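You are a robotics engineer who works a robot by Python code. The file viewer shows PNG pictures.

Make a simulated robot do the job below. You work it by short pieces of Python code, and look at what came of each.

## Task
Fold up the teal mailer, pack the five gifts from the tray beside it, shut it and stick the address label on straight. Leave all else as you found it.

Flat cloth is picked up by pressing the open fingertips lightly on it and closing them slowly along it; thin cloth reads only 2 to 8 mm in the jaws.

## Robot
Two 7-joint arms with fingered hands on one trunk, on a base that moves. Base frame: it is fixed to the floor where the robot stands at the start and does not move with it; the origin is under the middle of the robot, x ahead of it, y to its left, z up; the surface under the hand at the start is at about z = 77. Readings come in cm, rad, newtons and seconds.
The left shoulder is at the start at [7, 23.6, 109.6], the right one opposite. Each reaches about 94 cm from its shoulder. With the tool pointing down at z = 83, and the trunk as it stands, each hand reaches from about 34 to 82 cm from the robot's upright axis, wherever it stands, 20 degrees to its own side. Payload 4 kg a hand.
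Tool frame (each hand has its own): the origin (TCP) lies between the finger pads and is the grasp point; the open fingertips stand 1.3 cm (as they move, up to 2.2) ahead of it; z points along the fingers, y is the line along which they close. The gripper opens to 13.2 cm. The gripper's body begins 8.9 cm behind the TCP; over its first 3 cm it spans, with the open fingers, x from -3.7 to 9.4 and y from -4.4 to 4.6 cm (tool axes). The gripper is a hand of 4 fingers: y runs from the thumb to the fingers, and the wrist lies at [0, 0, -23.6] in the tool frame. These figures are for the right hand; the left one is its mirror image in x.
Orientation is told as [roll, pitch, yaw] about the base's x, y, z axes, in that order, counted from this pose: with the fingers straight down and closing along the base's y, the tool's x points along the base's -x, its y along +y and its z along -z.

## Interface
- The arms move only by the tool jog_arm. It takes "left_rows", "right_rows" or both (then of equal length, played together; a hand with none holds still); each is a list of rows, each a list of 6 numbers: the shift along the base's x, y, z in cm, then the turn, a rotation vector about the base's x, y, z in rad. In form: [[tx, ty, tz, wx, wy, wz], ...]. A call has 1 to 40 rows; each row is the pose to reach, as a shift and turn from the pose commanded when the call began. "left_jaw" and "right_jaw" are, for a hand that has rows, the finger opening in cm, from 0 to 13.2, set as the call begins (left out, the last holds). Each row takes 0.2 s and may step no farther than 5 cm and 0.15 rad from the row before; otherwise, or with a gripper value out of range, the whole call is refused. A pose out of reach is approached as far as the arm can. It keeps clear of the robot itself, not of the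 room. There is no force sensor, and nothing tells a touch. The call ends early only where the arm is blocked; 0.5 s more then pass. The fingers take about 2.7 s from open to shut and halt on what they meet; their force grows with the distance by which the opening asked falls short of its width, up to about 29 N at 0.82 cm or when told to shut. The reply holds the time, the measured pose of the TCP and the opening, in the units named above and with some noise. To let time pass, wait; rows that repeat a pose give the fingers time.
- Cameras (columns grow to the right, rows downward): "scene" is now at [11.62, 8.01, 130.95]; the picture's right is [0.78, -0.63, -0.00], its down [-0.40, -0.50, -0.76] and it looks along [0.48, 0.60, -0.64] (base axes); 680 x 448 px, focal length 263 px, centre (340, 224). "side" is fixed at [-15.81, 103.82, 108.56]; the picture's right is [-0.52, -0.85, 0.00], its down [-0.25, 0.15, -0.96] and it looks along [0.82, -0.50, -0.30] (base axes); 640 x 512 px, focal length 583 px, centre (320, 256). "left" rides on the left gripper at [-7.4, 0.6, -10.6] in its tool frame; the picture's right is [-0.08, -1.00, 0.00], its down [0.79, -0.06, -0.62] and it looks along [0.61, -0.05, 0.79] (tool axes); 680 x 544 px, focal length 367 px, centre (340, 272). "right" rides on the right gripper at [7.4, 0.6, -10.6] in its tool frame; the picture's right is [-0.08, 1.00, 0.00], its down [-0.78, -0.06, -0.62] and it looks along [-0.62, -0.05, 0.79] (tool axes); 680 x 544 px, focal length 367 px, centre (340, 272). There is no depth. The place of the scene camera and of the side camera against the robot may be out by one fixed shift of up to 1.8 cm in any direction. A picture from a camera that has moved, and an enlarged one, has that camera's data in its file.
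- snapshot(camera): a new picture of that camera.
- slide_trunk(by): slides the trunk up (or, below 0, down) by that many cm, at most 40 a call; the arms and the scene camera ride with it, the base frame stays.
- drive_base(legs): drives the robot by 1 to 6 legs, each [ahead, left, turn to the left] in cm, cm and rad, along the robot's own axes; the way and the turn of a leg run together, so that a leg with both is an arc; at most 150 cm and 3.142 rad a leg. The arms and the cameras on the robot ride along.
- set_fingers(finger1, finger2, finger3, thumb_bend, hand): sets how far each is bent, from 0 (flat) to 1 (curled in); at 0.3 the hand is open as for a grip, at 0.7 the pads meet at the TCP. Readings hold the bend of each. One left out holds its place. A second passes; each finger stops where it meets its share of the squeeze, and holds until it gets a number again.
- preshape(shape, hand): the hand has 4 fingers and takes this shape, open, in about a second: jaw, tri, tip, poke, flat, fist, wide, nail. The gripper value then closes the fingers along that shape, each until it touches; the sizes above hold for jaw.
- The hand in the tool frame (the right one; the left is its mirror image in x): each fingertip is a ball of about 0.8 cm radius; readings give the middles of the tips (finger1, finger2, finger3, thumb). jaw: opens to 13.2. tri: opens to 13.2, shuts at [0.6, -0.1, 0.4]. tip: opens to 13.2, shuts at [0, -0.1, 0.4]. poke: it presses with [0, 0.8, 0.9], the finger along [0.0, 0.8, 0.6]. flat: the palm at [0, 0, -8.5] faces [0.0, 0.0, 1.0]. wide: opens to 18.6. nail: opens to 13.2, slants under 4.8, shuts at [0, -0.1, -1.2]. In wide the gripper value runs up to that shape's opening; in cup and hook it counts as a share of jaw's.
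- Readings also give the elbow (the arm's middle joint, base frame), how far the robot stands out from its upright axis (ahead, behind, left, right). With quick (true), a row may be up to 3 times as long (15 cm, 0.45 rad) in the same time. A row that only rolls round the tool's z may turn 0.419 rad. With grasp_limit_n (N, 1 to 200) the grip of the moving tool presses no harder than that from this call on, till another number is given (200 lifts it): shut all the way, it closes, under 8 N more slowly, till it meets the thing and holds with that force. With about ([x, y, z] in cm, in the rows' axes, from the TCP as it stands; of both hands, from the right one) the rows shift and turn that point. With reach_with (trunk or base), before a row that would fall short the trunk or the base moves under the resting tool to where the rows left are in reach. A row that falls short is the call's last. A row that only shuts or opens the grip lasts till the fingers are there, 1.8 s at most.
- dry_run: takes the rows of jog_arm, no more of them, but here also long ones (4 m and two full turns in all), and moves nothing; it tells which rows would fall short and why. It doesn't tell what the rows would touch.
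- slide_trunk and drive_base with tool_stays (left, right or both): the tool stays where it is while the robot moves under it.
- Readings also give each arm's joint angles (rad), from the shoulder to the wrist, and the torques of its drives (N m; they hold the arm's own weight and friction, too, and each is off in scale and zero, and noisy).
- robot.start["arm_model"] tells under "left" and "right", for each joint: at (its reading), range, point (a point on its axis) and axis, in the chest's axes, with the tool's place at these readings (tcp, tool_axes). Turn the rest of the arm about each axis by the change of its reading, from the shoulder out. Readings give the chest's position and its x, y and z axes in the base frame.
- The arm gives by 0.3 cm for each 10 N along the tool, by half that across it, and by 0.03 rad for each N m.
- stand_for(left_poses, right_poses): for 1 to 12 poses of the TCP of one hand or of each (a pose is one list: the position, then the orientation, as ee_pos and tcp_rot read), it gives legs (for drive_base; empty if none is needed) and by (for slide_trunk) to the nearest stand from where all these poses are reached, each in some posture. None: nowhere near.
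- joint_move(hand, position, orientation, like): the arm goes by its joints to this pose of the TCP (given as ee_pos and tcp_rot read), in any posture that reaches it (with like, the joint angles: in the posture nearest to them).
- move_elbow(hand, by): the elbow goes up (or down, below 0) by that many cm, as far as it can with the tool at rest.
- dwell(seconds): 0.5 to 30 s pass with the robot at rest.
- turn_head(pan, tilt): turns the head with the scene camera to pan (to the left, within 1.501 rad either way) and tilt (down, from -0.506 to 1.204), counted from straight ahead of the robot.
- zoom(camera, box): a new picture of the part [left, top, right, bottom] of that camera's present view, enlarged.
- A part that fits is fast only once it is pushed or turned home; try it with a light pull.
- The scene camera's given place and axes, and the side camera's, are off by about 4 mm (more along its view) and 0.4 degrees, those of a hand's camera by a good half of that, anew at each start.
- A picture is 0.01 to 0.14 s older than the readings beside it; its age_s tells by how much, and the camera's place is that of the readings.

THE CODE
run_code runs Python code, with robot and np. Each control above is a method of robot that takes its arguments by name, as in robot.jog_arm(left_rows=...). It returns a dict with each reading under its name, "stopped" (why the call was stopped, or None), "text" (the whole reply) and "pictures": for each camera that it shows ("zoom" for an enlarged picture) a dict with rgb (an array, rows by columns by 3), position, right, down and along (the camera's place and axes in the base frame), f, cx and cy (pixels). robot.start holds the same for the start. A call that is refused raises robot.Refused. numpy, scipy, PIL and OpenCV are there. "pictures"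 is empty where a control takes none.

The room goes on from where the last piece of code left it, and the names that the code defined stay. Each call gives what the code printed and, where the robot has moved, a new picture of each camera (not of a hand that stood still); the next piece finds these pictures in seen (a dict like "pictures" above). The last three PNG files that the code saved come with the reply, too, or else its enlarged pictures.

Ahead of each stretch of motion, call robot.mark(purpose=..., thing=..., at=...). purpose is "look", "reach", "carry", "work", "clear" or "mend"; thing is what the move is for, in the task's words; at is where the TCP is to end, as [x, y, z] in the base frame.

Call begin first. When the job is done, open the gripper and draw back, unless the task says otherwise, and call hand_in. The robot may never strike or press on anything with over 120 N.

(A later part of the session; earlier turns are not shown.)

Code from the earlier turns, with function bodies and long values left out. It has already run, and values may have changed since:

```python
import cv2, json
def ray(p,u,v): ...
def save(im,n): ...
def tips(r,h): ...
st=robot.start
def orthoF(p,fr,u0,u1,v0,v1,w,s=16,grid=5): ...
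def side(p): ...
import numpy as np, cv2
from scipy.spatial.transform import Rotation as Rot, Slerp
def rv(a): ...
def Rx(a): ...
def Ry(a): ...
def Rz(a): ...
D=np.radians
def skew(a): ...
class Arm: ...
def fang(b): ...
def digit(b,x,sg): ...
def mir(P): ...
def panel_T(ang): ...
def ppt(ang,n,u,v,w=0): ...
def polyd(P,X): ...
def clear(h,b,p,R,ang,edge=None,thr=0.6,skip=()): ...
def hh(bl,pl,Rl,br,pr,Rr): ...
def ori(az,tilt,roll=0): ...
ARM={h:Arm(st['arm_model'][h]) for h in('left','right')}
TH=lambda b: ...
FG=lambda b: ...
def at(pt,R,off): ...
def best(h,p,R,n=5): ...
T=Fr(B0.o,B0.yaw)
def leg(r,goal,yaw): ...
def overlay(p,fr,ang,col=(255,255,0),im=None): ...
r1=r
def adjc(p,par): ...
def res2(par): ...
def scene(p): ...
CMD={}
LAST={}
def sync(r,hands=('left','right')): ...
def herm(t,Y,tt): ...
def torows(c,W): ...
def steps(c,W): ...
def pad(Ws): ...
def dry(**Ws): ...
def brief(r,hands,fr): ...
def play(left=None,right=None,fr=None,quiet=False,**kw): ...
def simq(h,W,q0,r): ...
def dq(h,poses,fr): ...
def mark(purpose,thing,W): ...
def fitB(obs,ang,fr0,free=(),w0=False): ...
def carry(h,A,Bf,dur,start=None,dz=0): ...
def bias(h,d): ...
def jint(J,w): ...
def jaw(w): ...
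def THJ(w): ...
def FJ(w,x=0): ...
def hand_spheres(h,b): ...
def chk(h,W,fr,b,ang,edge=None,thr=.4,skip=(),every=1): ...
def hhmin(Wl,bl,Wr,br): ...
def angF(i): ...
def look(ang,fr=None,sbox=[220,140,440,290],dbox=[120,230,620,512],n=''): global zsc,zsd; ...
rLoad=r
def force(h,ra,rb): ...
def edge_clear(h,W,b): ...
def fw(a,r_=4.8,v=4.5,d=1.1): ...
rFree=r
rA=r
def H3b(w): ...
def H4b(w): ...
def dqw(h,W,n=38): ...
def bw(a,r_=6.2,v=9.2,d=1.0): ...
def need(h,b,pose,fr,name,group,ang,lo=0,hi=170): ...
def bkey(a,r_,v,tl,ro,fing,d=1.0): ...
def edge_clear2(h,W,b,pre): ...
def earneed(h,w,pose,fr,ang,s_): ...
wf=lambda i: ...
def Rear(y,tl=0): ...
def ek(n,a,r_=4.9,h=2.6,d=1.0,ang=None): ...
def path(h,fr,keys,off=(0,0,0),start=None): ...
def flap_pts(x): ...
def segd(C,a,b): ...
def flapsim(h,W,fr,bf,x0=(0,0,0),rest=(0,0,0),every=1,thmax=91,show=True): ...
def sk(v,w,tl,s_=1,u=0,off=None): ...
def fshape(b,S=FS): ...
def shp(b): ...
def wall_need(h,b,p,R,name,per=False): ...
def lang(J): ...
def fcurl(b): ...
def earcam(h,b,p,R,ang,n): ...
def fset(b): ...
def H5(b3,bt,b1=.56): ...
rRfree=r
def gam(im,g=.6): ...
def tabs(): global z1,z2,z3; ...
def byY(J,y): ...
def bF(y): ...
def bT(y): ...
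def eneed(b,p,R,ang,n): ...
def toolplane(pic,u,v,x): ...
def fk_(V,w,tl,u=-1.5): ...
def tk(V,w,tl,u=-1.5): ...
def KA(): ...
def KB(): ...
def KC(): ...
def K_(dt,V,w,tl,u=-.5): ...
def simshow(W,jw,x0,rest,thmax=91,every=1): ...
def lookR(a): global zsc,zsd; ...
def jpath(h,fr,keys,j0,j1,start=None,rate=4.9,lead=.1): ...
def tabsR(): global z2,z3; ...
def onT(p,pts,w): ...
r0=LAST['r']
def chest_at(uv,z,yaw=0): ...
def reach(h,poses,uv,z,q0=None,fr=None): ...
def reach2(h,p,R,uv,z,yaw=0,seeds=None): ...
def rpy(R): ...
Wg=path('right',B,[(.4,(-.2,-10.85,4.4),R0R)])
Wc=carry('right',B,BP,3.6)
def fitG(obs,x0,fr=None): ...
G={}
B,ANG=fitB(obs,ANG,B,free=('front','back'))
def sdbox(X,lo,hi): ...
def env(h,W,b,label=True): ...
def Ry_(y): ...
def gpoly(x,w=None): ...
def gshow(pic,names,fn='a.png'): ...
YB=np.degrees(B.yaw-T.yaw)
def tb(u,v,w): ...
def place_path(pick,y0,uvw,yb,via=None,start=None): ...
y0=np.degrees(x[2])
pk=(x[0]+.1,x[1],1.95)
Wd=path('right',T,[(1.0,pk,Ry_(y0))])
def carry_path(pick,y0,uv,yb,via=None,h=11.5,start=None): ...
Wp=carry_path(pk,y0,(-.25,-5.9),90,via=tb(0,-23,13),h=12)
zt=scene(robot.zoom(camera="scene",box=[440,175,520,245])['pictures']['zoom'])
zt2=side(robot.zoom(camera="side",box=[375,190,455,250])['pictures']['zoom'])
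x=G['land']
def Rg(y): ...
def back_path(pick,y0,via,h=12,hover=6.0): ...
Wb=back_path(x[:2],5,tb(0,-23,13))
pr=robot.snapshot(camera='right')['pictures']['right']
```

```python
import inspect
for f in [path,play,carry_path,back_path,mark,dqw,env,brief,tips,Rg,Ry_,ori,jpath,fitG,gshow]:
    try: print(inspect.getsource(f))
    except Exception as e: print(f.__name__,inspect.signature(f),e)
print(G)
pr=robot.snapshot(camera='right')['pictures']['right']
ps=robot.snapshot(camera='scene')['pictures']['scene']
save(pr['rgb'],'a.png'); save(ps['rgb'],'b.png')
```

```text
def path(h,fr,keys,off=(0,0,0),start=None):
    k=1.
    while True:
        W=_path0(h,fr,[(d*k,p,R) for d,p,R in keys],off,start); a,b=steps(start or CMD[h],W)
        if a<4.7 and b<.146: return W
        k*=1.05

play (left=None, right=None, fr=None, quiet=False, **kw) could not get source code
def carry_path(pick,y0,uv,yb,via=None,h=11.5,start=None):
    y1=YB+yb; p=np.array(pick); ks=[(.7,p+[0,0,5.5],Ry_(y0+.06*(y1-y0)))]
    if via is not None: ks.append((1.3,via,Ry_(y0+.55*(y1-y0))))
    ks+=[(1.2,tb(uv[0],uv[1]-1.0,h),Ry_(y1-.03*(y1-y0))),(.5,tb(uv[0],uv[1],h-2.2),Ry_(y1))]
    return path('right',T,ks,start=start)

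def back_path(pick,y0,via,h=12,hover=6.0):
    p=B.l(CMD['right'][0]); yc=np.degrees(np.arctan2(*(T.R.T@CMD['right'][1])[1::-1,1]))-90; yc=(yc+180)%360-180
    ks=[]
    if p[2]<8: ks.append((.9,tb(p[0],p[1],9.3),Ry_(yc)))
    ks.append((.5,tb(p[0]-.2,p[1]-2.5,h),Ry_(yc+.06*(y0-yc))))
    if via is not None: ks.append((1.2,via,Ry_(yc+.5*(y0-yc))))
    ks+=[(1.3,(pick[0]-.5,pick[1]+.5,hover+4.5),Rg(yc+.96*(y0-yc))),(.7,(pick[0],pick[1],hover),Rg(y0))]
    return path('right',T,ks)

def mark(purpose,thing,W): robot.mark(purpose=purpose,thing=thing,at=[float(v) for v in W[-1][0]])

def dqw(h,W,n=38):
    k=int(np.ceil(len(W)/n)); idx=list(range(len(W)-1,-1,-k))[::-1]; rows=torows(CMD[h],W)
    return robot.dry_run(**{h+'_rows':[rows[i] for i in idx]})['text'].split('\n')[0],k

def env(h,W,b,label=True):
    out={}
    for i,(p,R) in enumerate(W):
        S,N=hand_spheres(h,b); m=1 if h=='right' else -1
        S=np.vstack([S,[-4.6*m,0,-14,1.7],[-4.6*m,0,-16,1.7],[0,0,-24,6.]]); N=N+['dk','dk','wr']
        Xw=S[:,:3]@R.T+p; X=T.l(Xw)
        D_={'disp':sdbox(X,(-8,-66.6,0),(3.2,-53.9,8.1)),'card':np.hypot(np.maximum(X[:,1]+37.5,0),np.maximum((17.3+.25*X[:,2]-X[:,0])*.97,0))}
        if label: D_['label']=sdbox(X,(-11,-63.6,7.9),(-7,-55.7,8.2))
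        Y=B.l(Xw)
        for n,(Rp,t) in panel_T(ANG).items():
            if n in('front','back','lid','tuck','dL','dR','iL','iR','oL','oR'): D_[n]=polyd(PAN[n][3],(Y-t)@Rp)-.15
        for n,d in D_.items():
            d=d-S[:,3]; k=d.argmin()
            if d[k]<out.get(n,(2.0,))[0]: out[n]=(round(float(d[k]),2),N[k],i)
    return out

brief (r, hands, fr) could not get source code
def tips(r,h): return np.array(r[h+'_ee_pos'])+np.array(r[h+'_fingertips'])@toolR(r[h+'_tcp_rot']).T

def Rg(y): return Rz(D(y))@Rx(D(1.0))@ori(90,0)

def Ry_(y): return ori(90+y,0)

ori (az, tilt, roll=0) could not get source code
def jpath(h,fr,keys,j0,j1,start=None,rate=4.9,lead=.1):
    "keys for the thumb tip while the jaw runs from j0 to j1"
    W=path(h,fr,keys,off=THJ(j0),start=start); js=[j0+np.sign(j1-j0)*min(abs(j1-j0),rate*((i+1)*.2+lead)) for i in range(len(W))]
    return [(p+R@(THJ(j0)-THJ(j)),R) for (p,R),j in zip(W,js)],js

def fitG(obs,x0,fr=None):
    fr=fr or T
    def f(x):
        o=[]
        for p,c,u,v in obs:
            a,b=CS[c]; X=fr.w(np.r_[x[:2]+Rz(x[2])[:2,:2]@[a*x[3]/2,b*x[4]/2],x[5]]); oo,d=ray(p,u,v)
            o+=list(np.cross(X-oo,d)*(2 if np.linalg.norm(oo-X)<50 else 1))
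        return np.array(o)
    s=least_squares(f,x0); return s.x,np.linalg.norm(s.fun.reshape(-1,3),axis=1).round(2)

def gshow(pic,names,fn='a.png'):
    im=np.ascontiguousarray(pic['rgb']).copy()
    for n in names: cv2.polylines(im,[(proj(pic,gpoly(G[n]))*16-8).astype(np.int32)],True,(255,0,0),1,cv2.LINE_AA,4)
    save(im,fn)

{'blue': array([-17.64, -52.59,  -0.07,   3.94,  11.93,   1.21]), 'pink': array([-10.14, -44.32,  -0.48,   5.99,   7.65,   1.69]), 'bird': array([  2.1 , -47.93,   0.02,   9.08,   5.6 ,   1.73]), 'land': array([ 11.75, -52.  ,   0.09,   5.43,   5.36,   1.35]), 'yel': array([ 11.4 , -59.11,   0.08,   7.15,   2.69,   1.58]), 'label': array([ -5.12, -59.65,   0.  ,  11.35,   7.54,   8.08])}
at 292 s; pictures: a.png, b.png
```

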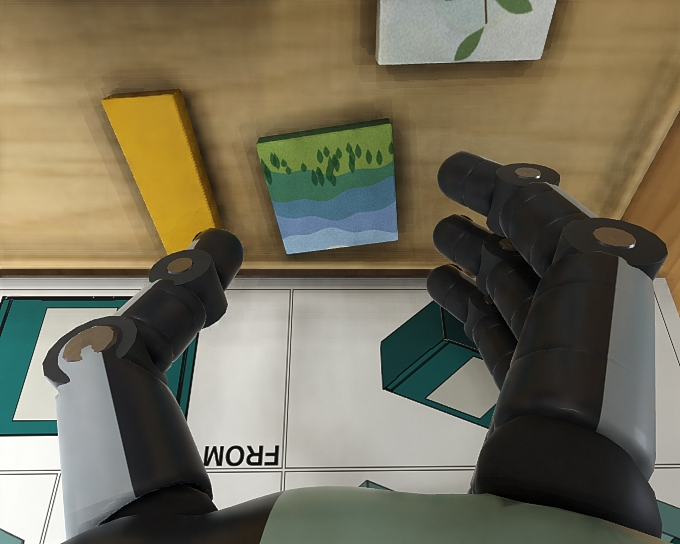

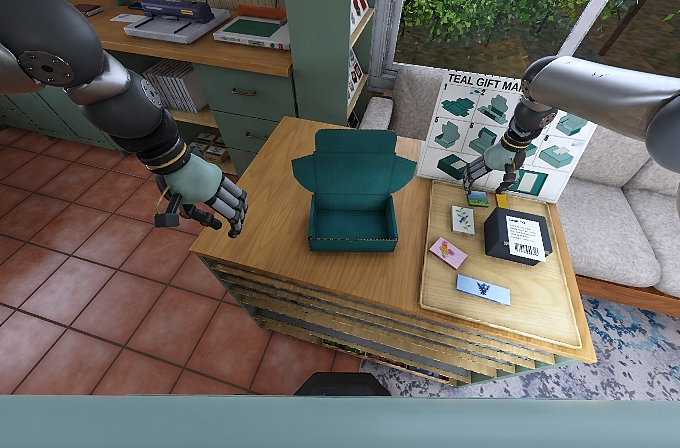

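```python
for n,(u,v) in dict(FR=(258,142),FL=(391,124),BL=(398,240),BR=(287,254)).items():
    o,d=ray(pr,u,v); o=T.l(o); d=T.R.T@d
    print(n,[(o+d*(w-o[2])/d[2]).round(2) for w in (1.35,)])
x,res=fitG([(pr,'FR',258,142),(pr,'FL',391,124),(pr,'BL',398,240),(pr,'BR',287,254)],G['land']); print(x,res)
print(T.l(CMD['right'][0]))
print(THJ(7.0),FJ(7.0),THJ(5.4),FJ(5.4))
r=robot.dry_run(right_rows=[[0,0,0,0,0,0]]); print(r['text'][:1500])
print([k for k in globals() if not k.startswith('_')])
```

```text
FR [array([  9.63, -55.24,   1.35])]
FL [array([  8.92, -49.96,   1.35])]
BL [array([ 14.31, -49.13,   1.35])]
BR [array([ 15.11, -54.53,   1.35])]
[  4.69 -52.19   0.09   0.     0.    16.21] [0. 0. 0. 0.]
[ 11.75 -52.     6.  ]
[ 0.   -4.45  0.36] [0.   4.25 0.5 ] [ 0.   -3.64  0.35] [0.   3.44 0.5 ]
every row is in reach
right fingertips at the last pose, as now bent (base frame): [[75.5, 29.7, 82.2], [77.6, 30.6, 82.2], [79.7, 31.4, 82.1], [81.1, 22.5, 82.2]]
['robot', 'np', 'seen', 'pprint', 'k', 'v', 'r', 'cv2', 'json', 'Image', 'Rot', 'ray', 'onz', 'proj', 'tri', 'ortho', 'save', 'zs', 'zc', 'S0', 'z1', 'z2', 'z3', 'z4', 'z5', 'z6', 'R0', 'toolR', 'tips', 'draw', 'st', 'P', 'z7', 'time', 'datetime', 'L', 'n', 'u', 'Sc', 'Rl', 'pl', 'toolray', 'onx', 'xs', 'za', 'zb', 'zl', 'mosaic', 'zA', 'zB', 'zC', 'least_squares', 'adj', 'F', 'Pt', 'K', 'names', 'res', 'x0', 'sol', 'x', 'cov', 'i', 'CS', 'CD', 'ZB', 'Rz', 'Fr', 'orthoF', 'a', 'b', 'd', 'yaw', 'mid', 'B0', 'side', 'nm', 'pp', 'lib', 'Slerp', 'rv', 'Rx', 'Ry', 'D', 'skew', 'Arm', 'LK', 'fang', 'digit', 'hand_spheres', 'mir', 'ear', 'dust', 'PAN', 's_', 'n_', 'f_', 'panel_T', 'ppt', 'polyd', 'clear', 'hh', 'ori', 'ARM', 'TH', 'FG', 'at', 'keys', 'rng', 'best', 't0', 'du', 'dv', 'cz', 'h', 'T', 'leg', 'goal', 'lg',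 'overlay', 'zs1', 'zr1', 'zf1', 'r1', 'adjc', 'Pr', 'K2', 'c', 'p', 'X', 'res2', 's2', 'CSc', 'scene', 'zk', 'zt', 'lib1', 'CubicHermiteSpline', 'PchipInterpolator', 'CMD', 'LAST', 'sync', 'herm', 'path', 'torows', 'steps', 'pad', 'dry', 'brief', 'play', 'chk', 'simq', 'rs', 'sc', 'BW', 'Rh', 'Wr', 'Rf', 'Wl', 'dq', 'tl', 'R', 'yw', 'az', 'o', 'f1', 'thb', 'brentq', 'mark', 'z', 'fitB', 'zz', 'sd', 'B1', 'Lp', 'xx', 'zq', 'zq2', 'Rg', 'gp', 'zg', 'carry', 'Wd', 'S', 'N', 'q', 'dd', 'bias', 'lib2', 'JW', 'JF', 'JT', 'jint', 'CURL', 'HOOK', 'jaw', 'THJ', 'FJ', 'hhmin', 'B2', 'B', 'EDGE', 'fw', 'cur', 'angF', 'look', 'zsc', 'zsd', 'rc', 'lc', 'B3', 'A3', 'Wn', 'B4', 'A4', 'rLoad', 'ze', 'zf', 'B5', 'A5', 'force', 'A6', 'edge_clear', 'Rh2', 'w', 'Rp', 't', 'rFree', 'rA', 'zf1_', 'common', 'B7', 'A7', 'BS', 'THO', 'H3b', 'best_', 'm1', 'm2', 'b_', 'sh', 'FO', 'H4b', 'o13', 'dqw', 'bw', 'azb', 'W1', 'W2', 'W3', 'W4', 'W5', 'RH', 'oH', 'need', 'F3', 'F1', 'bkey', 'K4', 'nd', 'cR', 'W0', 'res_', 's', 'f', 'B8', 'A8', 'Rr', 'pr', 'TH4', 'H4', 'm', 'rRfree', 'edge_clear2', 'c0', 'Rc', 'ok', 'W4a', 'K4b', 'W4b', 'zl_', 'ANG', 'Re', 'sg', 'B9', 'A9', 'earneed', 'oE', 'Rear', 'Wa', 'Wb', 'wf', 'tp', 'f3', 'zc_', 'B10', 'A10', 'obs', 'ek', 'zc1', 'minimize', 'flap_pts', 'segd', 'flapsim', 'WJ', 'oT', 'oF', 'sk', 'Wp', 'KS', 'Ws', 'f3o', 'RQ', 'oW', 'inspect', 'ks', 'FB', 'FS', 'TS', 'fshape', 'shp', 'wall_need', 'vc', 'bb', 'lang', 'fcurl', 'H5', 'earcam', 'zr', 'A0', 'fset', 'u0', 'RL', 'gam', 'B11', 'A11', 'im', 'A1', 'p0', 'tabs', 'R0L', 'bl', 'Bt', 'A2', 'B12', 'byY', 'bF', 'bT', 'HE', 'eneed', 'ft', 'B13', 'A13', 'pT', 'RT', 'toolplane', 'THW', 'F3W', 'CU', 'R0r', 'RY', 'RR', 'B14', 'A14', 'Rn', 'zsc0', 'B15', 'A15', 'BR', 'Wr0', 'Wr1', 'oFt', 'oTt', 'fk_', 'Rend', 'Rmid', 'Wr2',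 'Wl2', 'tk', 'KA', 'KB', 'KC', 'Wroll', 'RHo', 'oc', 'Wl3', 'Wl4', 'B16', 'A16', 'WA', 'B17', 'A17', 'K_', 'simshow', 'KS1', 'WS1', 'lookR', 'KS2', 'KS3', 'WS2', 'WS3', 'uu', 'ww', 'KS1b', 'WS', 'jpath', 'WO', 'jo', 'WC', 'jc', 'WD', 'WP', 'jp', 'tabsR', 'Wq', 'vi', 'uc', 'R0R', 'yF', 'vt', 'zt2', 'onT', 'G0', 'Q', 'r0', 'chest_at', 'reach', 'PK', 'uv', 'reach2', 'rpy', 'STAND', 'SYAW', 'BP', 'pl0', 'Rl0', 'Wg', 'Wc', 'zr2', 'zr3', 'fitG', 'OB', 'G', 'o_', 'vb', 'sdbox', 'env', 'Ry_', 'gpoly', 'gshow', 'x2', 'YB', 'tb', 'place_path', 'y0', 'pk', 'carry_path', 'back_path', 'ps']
at 292 s; pictures: scene, side
```

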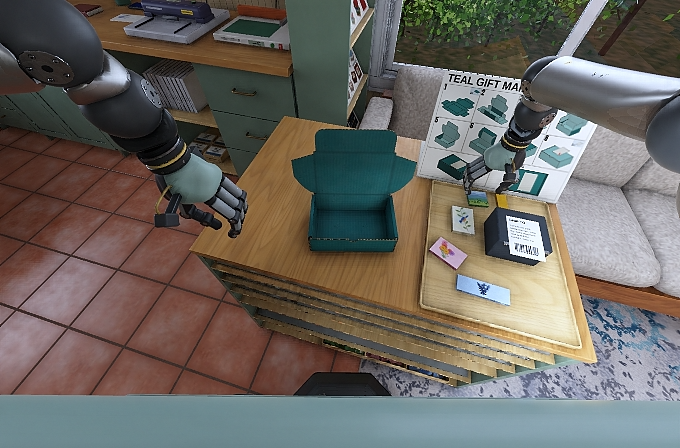

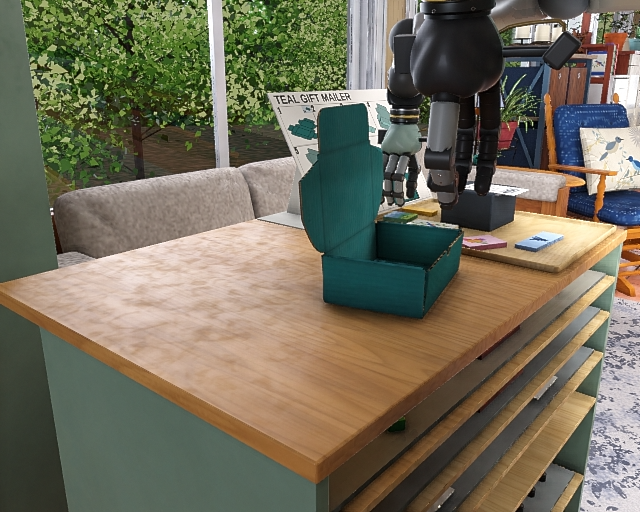

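```python
G['land'][:3]=[12.0,-52.2,D(8)]
W=path('right',T,[(.6,(11.65,-52.27,3.2),Rg(7.8)),(.6,(11.65,-52.28,1.85),Rg(8))])
print(env('right',W,jaw(7.0)) if 0 else '')
mark('mend','landscape gift',W)
r=play(right=W,fr=T)
print(T.l(tips(r,'right')).round(2))
zt=robot.zoom(camera='side',box=[365,165,465,245])['pictures']['zoom']; save(gam(zt['rgb']) if 0 else zt['rgb'],'a.png')
```

```text
clock 293.3
right tcp [ 11.99 -52.4    1.85] err [ 0.34 -0.12  0.  ] rot err [-0.33 -0.28 -0.29] w 6.93 [0.49, 0.49, 0.49, 0.49]
   tips [[9.18, -48.42, 1.39], [11.46, -48.21, 1.38], [13.67, -47.95, 1.37], [12.61, -56.76, 1.37]] 
   q [1.583, 0.543, -2.15, 0.77, -1.138, 0.435, 0.445] tq [18.58, -0.3, 2.28, -5.29, -0.06, 0.3, 0.01]
[[  9.18 -48.42   1.39]
 [ 11.46 -48.21   1.38]
 [ 13.67 -47.95   1.37]
 [ 12.61 -56.76   1.37]]
at 293 s; pictures: scene, right, side, a.png
```

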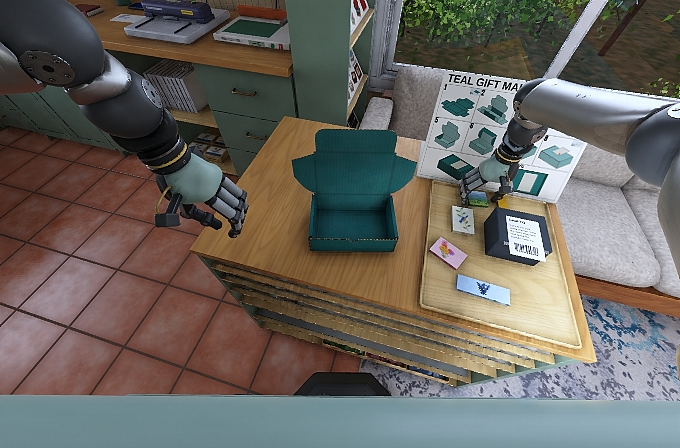

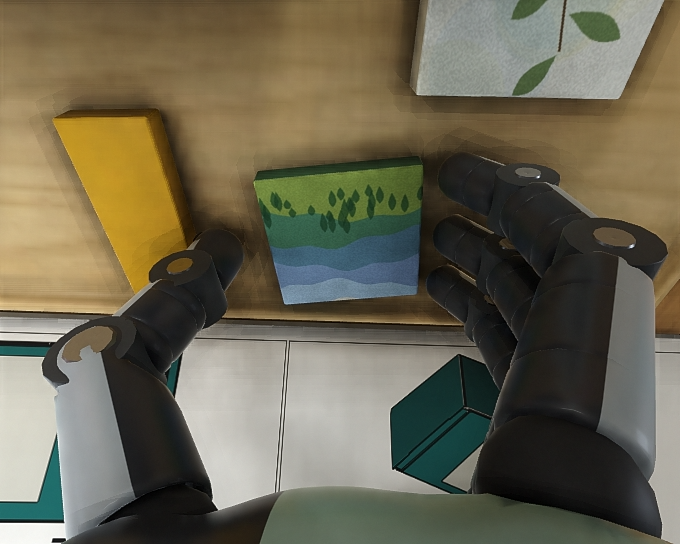

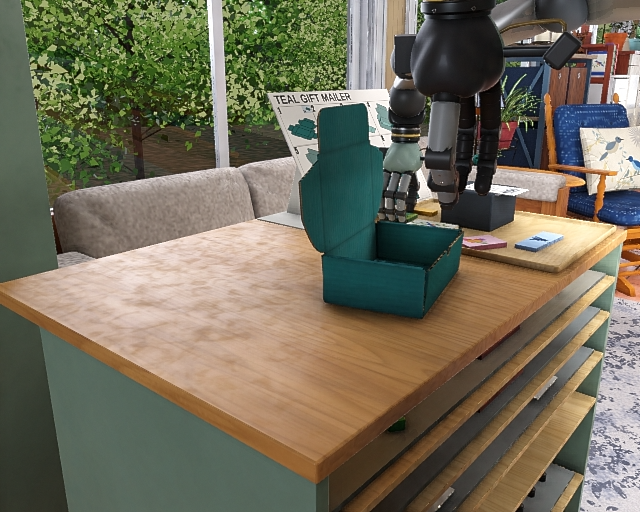

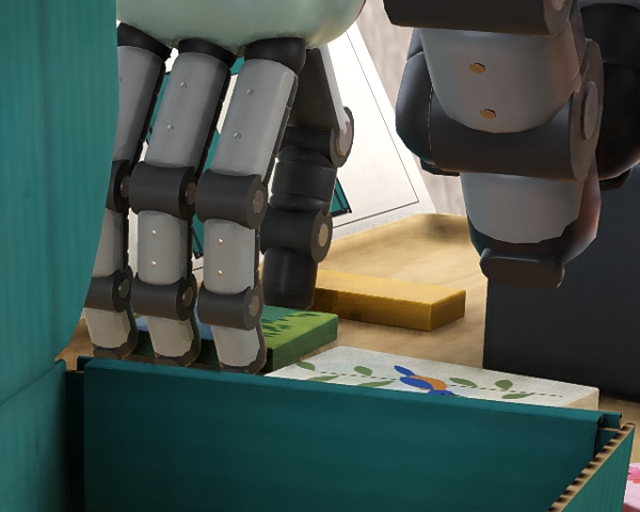

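```python
print(LAST.keys() if isinstance(LAST,dict) else type(LAST))
print(r['text'])
z=robot.zoom(camera='right',box=[170,130,520,350])['pictures']['zoom']; save(gam(z['rgb']),'a.png')
z2=robot.zoom(camera='side',box=[372,190,442,235])['pictures']['zoom']; save(gam(z2['rgb']),'b.png')
```

```text
dict_keys(['r'])
clock: 293.3
left_ee_pos: [24.05, 65.13, 97.15]
left_tcp_rot: [0.179, -0.002, -2.567]
left_width: 2.14
left_shape: wide
left_bend: [0.64, 0.64, 0.64, 0.63]
left_fingertips: [[-2.29, 1.8, 0.52], [0.02, 1.79, 0.58], [2.3, 1.83, 0.44], [-0.01, -2.02, 0.27]]
left_joint angles: [2.192, 0.976, -2.011, 2.238, -1.272, 0.372, 1.243]
left_joint torques: [12.81, -4.94, 9.13, -0.83, 0.38, 0.2, -0.07]
left_elbow: [-4.48, 77.77, 130.76]
right_ee_pos: [79.36, 26.21, 78.85]
right_tcp_rot: [0.011, -0.004, 0.466]
right_width: 6.93
right_shape: jaw
right_bend: [0.49, 0.49, 0.49, 0.49]
right_fingertips: [[2.26, 4.32, 0.5], [-0.03, 4.22, 0.52], [-2.26, 4.18, 0.54], [-0.02, -4.41, 0.43]]
right_joint angles: [1.583, 0.543, -2.15, 0.77, -1.138, 0.435, 0.445]
right_joint torques: [18.58, -0.3, 2.28, -5.29, -0.06, 0.3, 0.01]
right_elbow: [55.85, 10.26, 117.92]
right joints allow a turn about the tool's z of: [2.967, -3.665]
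trunk travel left (down, up): [-67.3, 26.7]
robot x, y, heading: [2.59, 21.84, 0.591]
stands out: [71.1, 28.8, 60.7, 46.9]
chest position: [1.49, 23.7, 119.56]
chest axes: [[0.8295, 0.5584, -0.003], [-0.5584, 0.8294, -0.0189], [-0.0081, 0.0174, 0.9998]]
head pan, tilt: [-0.002, 0.948]
at 293 s; pictures: a.png, b.png
```

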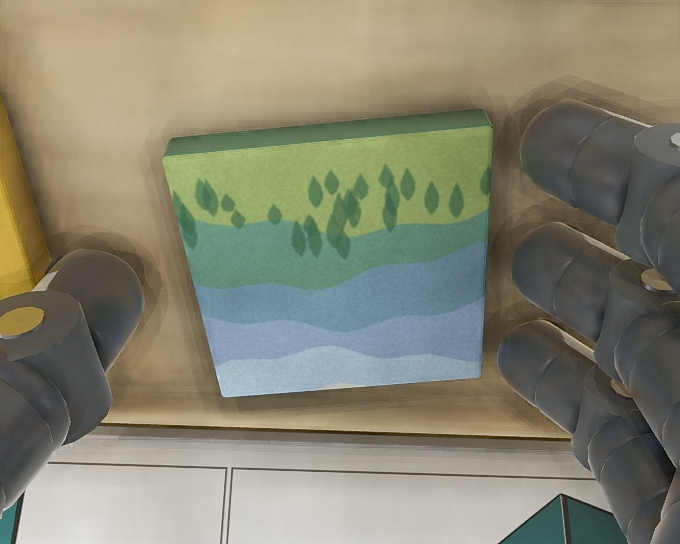

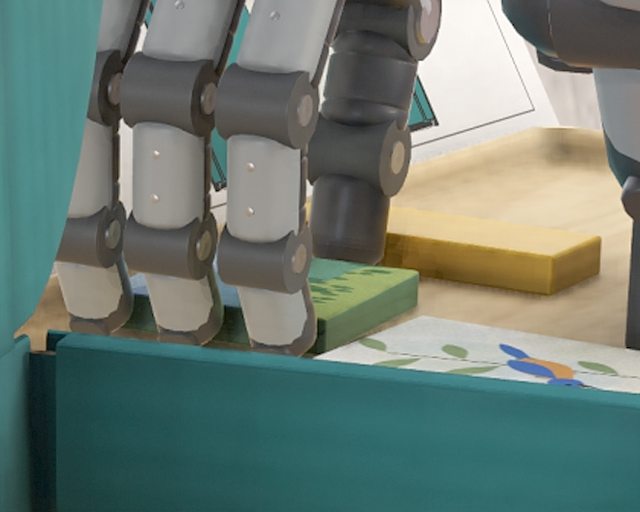

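```python
seenr=[]
for k,v in list(globals().items()):
    if isinstance(v,dict) and 'right_joint torques' in v:
        print(k,v['clock'],T.l(np.array(v['right_ee_pos'])).round(2),v['right_joint angles'],v['right_joint torques'])
print(np.round(T.l(Wg[-1][0]),2),np.round(T.l(Wc[-1][0]),2),np.round(T.l(Wc[0][0]),2))
S,N=hand_spheres('right',jaw(7.0) if callable(jaw) else None)
for s,n in zip(S,N):
    if s[2]>-4: print(n,s.round(2))
```

```text
r 293.3 [ 11.99 -52.4    1.85] [1.583, 0.543, -2.15, 0.77, -1.138, 0.435, 0.445] [18.58, -0.3, 2.28, -5.29, -0.06, 0.3, 0.01]
st 0.0 [-18.11 -67.96  22.09] [2.192, -0.01, -1.937, 1.232, -1.454, 0.703, 1.168] [18.42, 4.26, 4.51, -6.67, -0.31, 0.28, 0.05]
r1 7.4 [-19.11   7.08  32.05] [2.199, -0.014, -1.939, 1.225, -1.463, 0.712, 1.159] [18.39, 4.61, 4.49, -6.42, -0.23, 0.23, 0.05]
rLoad 44.5 [-17.47   2.1    1.78] [1.634, 0.182, -2.002, 1.59, -1.133, -0.269, 1.665] [10.43, -1.42, 2.58, -0.53, 0.22, 1.61, -0.03]
rFree 50.2 [-14.3    3.95   1.87] [1.621, 0.084, -2.009, 1.391, -1.136, -0.19, 1.677] [11.02, -0.13, 1.49, -1.9, 0.04, 0.77, 0.07]
rA 54.8 [-14.12   3.8    1.71] [1.62, 0.077, -2.011, 1.381, -1.141, -0.194, 1.689] [9.71, -2.7, 2.16, -0.16, -0.15, 1.94, -0.32]
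rRfree 138.6 [-10.25  -9.37   4.03] [1.501, 0.262, -2.318, 0.588, -0.714, 1.339, -1.196] [23.06, -0.26, 2.18, -6.59, 0.04, 0.96, 0.1]
r0 250.9 [-24.46  -8.13   7.56] [1.791, 0.504, -1.984, 1.824, -1.218, 0.117, 1.719] [11.73, -0.15, 1.45, -1.53, -1.26, 0.41, 0.03]
[-24.06  -7.61   4.4 ] [ -6.25 -28.4    4.4 ] [-23.9   -7.81   4.4 ]
f1m [ 2.3   4.93 -3.81  0.95]
f1m [ 2.3   4.85 -2.79  0.95]
f1d [ 2.3   4.78 -1.77  1.15]
f1d [ 2.3   4.6  -1.01  0.84]
f1d [ 2.3   4.43 -0.26  0.83]
f1T [2.3  4.25 0.5  0.8 ]
f2m [ 0.    4.93 -3.81  0.95]
f2m [ 0.    4.85 -2.79  0.95]
f2d [ 0.    4.78 -1.77  1.15]
f2d [ 0.    4.6  -1.01  0.84]
f2d [ 0.    4.43 -0.26  0.83]
f2T [0.   4.25 0.5  0.8 ]
f3m [-2.3   4.93 -3.81  0.95]
f3m [-2.3   4.85 -2.79  0.95]
f3d [-2.3   4.78 -1.77  1.15]
f3d [-2.3   4.6  -1.01  0.84]
f3d [-2.3   4.43 -0.26  0.83]
f3T [-2.3   4.25  0.5   0.8 ]
thm [ 0.   -5.66 -3.81  0.95]
thm [ 0.   -5.38 -2.84  0.95]
thd [ 0.   -5.09 -1.87  1.15]
thd [ 0.   -4.88 -1.12  0.84]
thd [ 0.   -4.67 -0.38  0.83]
thT [ 0.   -4.45  0.36  0.8 ]
at 293 s; pictures: none, as the robot has not moved
```

```python
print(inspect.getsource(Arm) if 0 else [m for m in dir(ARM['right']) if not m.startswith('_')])
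AM=robot.start['arm_model']['right']; print(AM.keys() if isinstance(AM,dict) else type(AM))
print(json.dumps(AM)[:1800])
```

```text
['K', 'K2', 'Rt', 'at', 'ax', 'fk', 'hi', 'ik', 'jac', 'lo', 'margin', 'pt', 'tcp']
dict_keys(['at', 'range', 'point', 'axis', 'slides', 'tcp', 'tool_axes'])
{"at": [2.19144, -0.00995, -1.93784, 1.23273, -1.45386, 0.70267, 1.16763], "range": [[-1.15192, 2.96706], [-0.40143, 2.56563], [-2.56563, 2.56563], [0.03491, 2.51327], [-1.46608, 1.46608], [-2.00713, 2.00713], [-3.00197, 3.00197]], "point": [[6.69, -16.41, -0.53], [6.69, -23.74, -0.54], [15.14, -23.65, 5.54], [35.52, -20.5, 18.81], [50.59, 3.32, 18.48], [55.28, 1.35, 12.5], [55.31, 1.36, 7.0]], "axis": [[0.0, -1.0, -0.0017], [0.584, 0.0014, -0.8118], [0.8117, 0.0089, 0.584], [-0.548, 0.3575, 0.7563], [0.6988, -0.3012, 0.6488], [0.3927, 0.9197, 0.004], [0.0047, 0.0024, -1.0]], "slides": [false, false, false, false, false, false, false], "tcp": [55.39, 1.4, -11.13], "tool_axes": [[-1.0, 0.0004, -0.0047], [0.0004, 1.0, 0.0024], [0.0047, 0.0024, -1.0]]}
at 293 s; pictures: none, as the robot has not moved
```

```python
def frames(h,q):
    M=robot.start['arm_model'][h]; pt=np.array(M['point']); ax=np.array(M['axis']); R=np.eye(3); t=np.zeros(3); P_=[];A_=[];Rs=[]
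    for i in range(7):
        p=R@pt[i]+t; a=R@ax[i]; P_.append(p);A_.append(a)
        Q=Rot.from_rotvec(a/np.linalg.norm(a)*(q[i]-M['at'][i])).as_matrix(); R=Q@R; t=Q@(t-p)+p; Rs.append((R,t))
    return np.array(P_),np.array(A_),Rs,R@np.array(M['tcp'])+t
def greg(h,q):
    P_,A_,Rs,tcp=frames(h,q); M=robot.start['arm_model'][h]; pt=np.array(M['point'])
    pts=[(2,P_[3]),(3,P_[4]),(4,P_[5]),(6,P_[6]),(6,tcp)]
    Y=np.zeros((7,len(pts)))
    for k,(l,x) in enumerate(pts):
        for j in range(l+1): Y[j,k]=np.dot(A_[j],np.cross((x-P_[j])/100,[0,0,9.81]))
    return Y
FR_=[st,r1,rFree,rRfree,r0]
Y=np.vstack([greg('right',x['right_joint angles']) for x in FR_]); t=np.concatenate([x['right_joint torques'] for x in FR_])
mG=np.linalg.lstsq(Y,t,rcond=None)[0]; print(mG.round(2)); print((t-Y@mG).reshape(-1,7).round(2))
def fz(r,h='right'):
    Y=greg(h,r[h+'_joint angles']); e=np.array(r[h+'_joint torques'])-Y@mG
    return e.round(2),round(float(-(Y[:,-1]@e)/(Y[:,-1]@Y[:,-1])*9.81),1)
print(fz(r),fz(rLoad),fz(rA))
```

```text
[    1.23    -9.64  1387.29 -1792.6    417.05]
[[ 1.27  1.95  1.42 -2.3  -0.33 -0.55  0.05]
 [ 1.24  2.31  1.53 -2.05 -0.22 -0.59  0.05]
 [-2.76 -0.37 -4.68 -0.83 -0.18 -0.23  0.1 ]
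 [ 1.89 -0.51  0.79  0.48 -2.36  0.94  0.2 ]
 [-0.93 -0.24 -5.1  -0.61 -1.44 -0.51  0.03]]
(array([ 1.92, -0.15,  0.27, -1.55, -0.16, -0.33,  0.  ]), -3.5) (array([-2.08, -1.68, -3.86, -0.13, -0.01,  0.61,  0.01]), 6.4) (array([-4.1 , -2.94, -3.93,  0.94, -0.31,  0.94, -0.29]), 9.2)
at 293 s; pictures: none, as the robot has not moved
```

```python
ra=r
W=path('right',T,[(.4,(11.65,-52.2,1.55),Rg(8))])
r=play(right=W,fr=T)
print(force('right',r,ra))
z2=robot.zoom(camera='side',box=[372,190,442,235])['pictures']['zoom']; save(gam(z2['rgb']),'b.png')
```

```text
clock 293.9
right tcp [ 11.89 -52.33   1.84] err [ 0.24 -0.13  0.29] rot err [-0.42 -0.52 -0.35] w 6.93 [0.49, 0.49, 0.49, 0.49]
   tips [[9.04, -48.47, 1.4], [11.36, -48.14, 1.36], [13.58, -47.85, 1.46], [12.49, -56.74, 1.49]] 
   q [1.581, 0.539, -2.149, 0.766, -1.136, 0.433, 0.447] tq [15.5, -1.34, 2.22, -3.9, 0.37, 0.77, 0.02]
[ 0.55  1.78 -5.64]
at 294 s; pictures: scene, side, b.png
```

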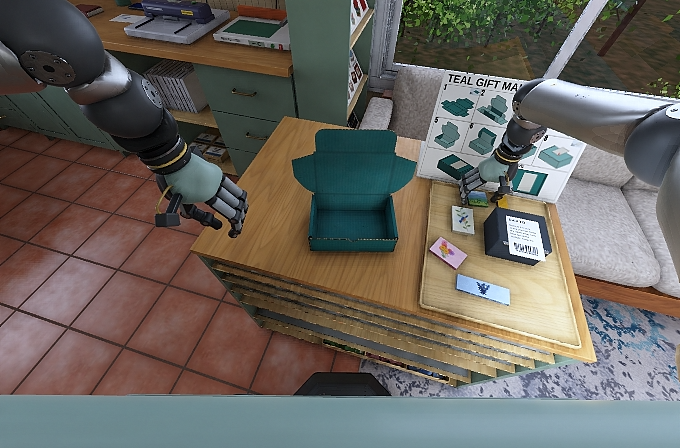

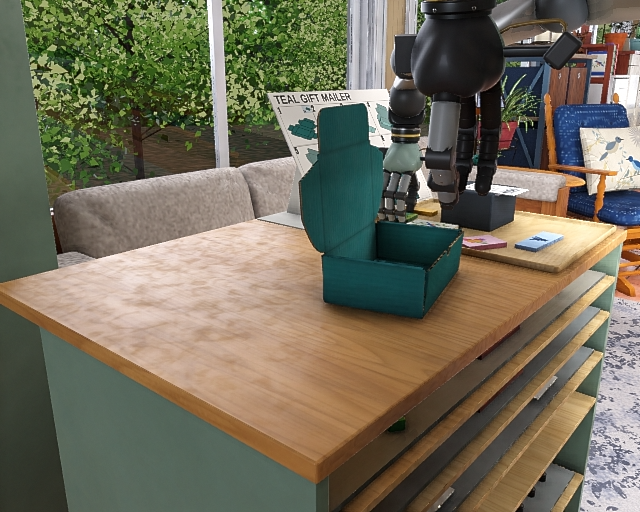

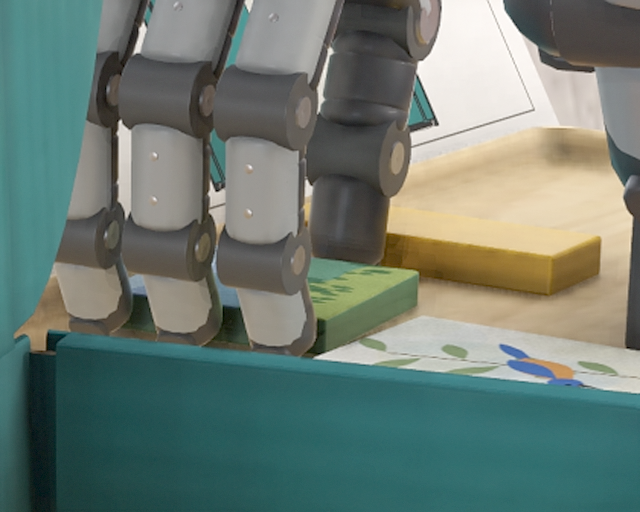

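```python
W=path('right',T,[(.4,(11.65,-52.2,1.8),Rg(8))])
W=W+[W[-1]]*5
robot.mark(purpose='reach',thing='landscape gift',at=[float(v) for v in W[-1][0]])
r=play(right=W,fr=T,right_jaw=0,grasp_limit_n=8)
print(force('right',r,ra)); print(r['right_fingertips'])
z2=robot.zoom(camera='side',box=[372,190,442,235])['pictures']['zoom']; save(gam(z2['rgb']),'b.png')
z=robot.zoom(camera='right',box=[170,130,520,350])['pictures']['zoom']; save(gam(z['rgb']),'a.png')
```

```text
clock 295.8
right tcp [ 12.04 -52.14   1.89] err [0.39 0.06 0.09] rot err [ 0.01 -0.29 -0.35] w 5.45 [0.55, 0.57, 0.58, 0.5]
   tips [[9.31, -49.27, 1.46], [11.63, -49.15, 1.38], [13.94, -49.08, 1.54], [12.64, -56.36, 1.55]] 
   q [1.583, 0.539, -2.149, 0.764, -1.138, 0.436, 0.445] tq [18.02, 0.48, 2.35, -4.8, -0.28, 0.27, -0.04]
[-1.38 -0.19  0.08]
[[2.33, 3.2, 0.47], [0.01, 3.01, 0.56], [-2.29, 2.78, 0.41], [-0.03, -4.27, 0.27]]
at 296 s; pictures: scene, right, side, b.png, a.png
```

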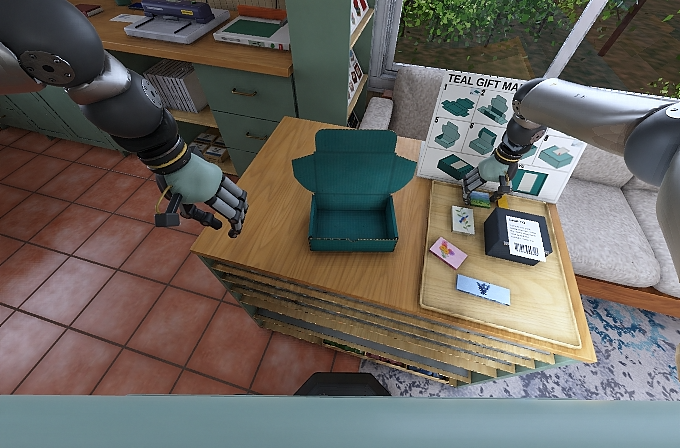

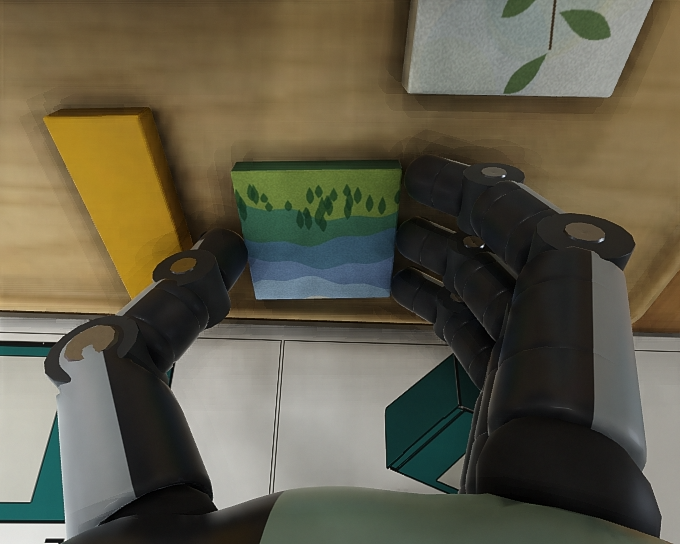

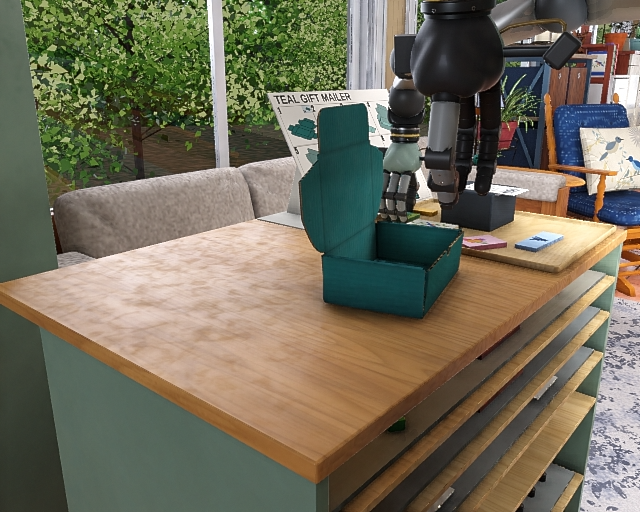

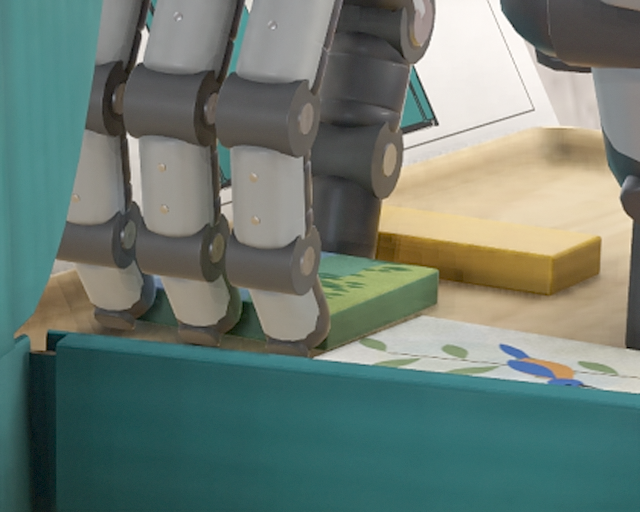

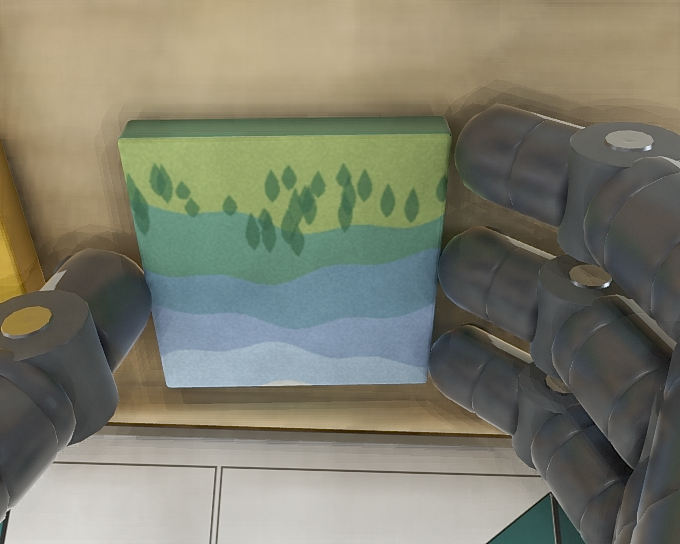

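```python
W=path('right',T,[(.6,(11.65,-52.2,2.3),Rg(8)),(.8,(11.65,-52.2,4.2),Rg(8))])
mark('carry','landscape gift',W)
r=play(right=W,fr=T)
print(r['right_fingertips'])
z2=robot.zoom(camera='side',box=[372,180,442,235])['pictures']['zoom']; save(gam(z2['rgb']),'b.png')
z=robot.zoom(camera='right',box=[170,130,520,350])['pictures']['zoom']; save(gam(z['rgb']),'a.png')
```

```text
clock 298.1
right tcp [ 11.98 -52.35   3.77] err [ 0.33 -0.15 -0.43] rot err [ 0.01 -0.23 -0.23] w 5.12 [0.58, 0.58, 0.59, 0.5]
   tips [[9.28, -49.87, 3.33], [11.68, -49.69, 3.24], [13.92, -49.36, 3.37], [12.53, -56.49, 3.36]] 
   q [1.63, 0.557, -2.173, 0.815, -1.147, 0.449, 0.464] tq [22.07, -0.6, 3.64, -5.84, -0.26, 0.24, 0.08]
[[2.34, 2.82, 0.48], [-0.06, 2.67, 0.58], [-2.33, 2.7, 0.46], [0.01, -4.18, 0.34]]
at 298 s; pictures: scene, right, side, b.png, a.png
```

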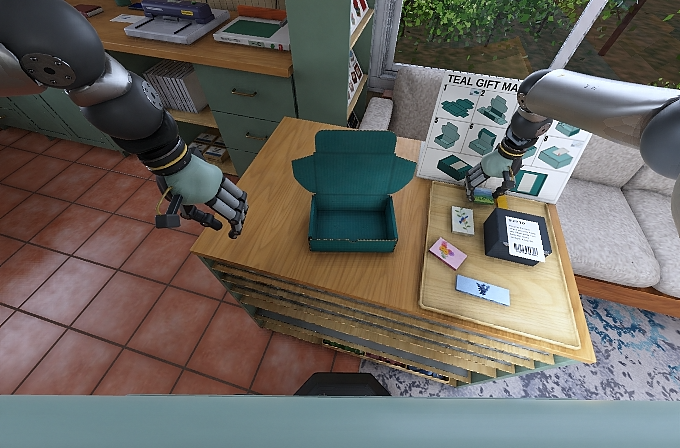

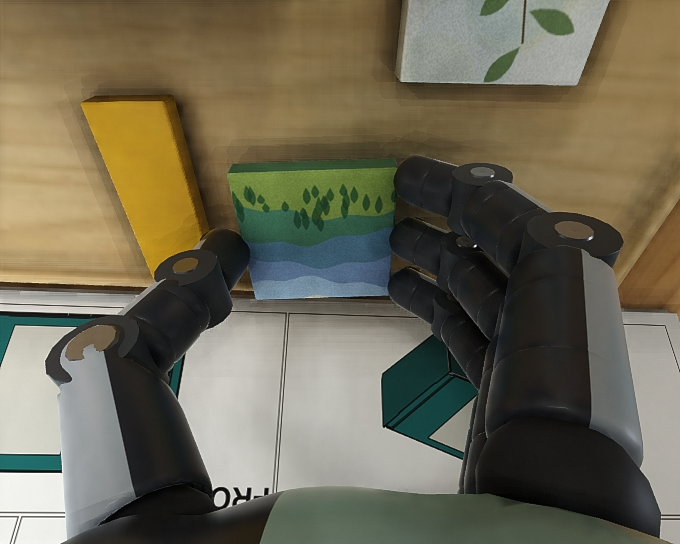

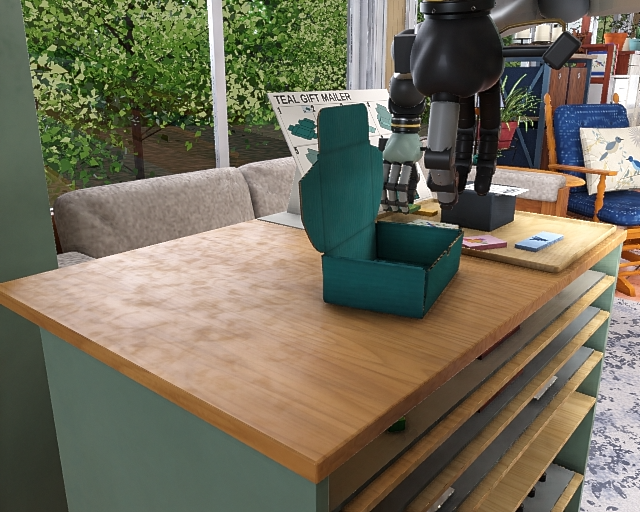

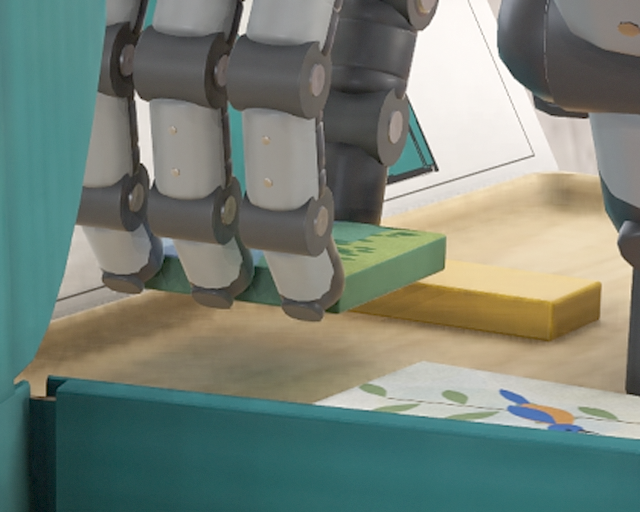

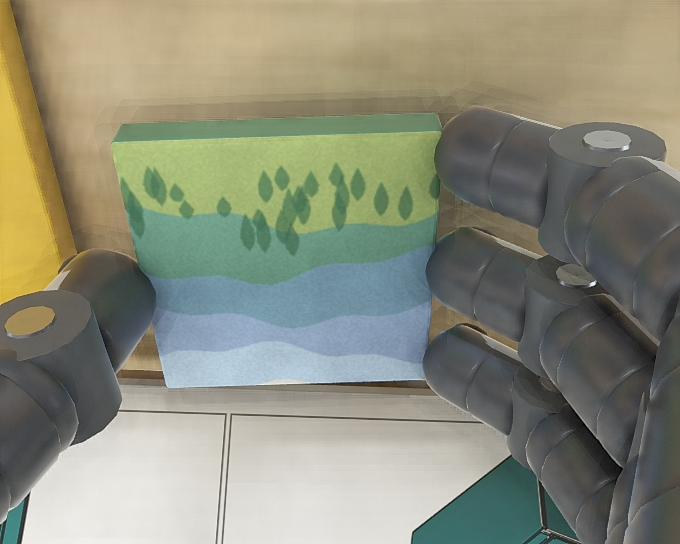

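```python
W=carry_path((11.65,-52.2,1.9),8,(-0.35,-5.9),90,via=tb(0,-23,13),h=12)
print(len(W),env('right',W,[.58,.58,.58,.5]),dqw('right',W))
print([B.l(p).round(1).tolist() for p,R in W])
Wd=path('right',T,[(1.2,tb(-.35,-5.9,1.5),Ry_(YB+90))],start=W[-1])
print(env('right',Wd,[.58,.58,.58,.5]),env('right',Wd,jaw(6.8)))
```

```text
Traceback (most recent call last):
  File "code166", line 2, in <module>
    print(len(W),env('right',W,[.58,.58,.58,.5]),dqw('right',W))
                 ~~~^^^^^^^^^^^^^^^^^^^^^^^^^^^^
  File "code149", line 7, in env
    S,N=hand_spheres(h,b); m=1 if h=='right' else -1
        ~~~~~~~~~~~~^^^^^
ValueError: all the input array dimensions except for the concatenation axis must match exactly, but along dimension 0, the array at index 0 has size 4 and the array at index 1 has size 1
at 298 s; pictures: none, as the robot has not moved
```

```python
print(jaw(5.4))
def jw2(f,t):
    a=jaw(f); b=jaw(t); return list(a[:3])+[b[3]]
print(len(W),env('right',W,jw2(4.0,6.6)),dqw('right',W))
print([B.l(p).round(1).tolist() for p,R in W])
Wd=path('right',T,[(1.2,tb(-.35,-5.9,1.5),Ry_(YB+90))],start=W[-1])
print(env('right',Wd,jw2(4.0,6.6)),env('right',Wd,jaw(6.8)))
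```

```text
[array([[ 3.  , -9.3 ],
       [ 4.78, -4.82],
       [ 4.19, -1.74],
       [ 3.44,  0.5 ]]), array([[ 3.  , -9.3 ],
       [ 4.78, -4.82],
       [ 4.19, -1.74],
       [ 3.44,  0.5 ]]), array([[ 3.  , -9.3 ],
       [ 4.78, -4.82],
       [ 4.19, -1.74],
       [ 3.44,  0.5 ]]), array([[-3.1 , -9.3 ],
       [-5.91, -4.79],
       [-4.53, -1.88],
       [-3.64,  0.35]])]
21 {'lid': (1.3, 'thm', 20), 'dR': (1.78, 'thm', 15)} ('every row is in reach', 1)
[[11.4, -37.9, 4.6], [11.4, -37.9, 5.5], [11.4, -37.9, 6.6], [11.4, -37.9, 7.5], [10.7, -37.2, 8.4], [9.3, -35.6, 9.5], [7.4, -33.3, 10.5], [5.2, -30.7, 11.4], [3.1, -28.0, 12.2], [1.2, -25.3, 12.8], [0.0, -23.0, 13.0], [-0.6, -20.7, 13.0], [-0.9, -17.9, 12.9], [-0.9, -14.8, 12.8], [-0.7, -11.8, 12.6], [-0.5, -9.3, 12.4], [-0.4, -7.5, 12.2], [-0.4, -6.7, 11.8], [-0.4, -6.2, 10.8], [-0.4, -5.9, 9.9], [-0.4, -5.9, 9.8]]
{'lid': (0.65, 'thm', 4), 'iR': (0.65, 'f1d', 5), 'oR': (1.3, 'f1d', 3), 'front': (0.98, 'f1m', 5), 'back': (0.6, 'thm', 5)} {'lid': (0.65, 'thm', 4), 'iR': (0.65, 'f1d', 5), 'front': (0.57, 'f3m', 5), 'oR': (1.3, 'f1d', 3), 'back': (0.59, 'thm', 5)}
at 298 s; pictures: scene, side
```

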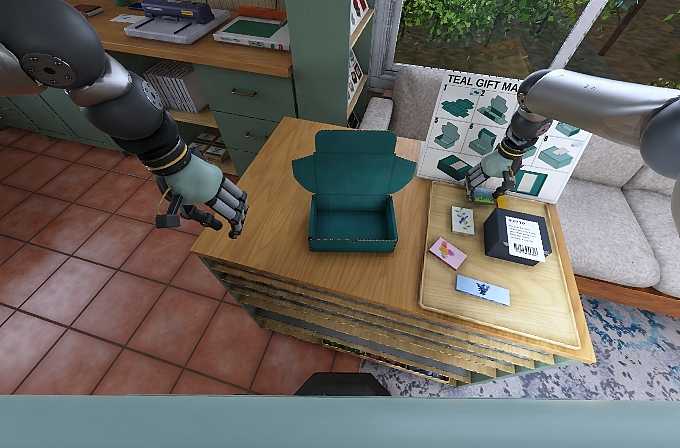

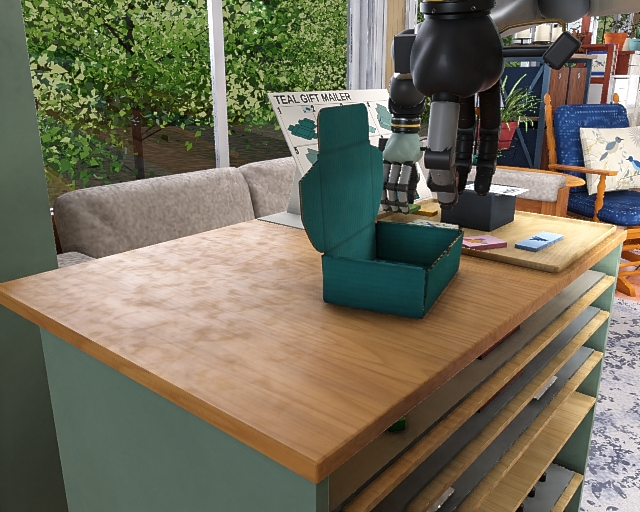

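```python
mark('carry','landscape gift',Wd)
r=play(right=W,fr=B)
print(r['right_fingertips'])
pr=r['pictures']['right']; overlay(pr,B,ANG)
```

```text
clock 303.4
right tcp [-0.03 -6.    9.57] err [ 0.32 -0.1  -0.23] rot err [ 0.4  -0.17 -0.21] w 5.11 [0.58, 0.58, 0.59, 0.5]
   tips [[-2.86, -8.32, 9.07], [-2.7, -5.92, 8.98], [-2.72, -3.66, 9.12], [4.15, -6.02, 9.24]] 
   q [1.88, 0.311, -2.096, 1.634, -1.1, 0.267, -0.251] tq [19.91, 0.85, 6.33, -4.27, -0.43, 0.37, 0.06]
[[2.34, 2.82, 0.48], [-0.06, 2.67, 0.58], [-2.33, 2.7, 0.46], [0.01, -4.18, 0.34]]
Traceback (most recent call last):
  File "code168", line 4, in <module>
    pr=r['pictures']['right']; overlay(pr,B,ANG)
       ~~~~~~~~~~~~~^^^^^^^^^
KeyError: 'right'
at 303 s; pictures: scene, right, side
```

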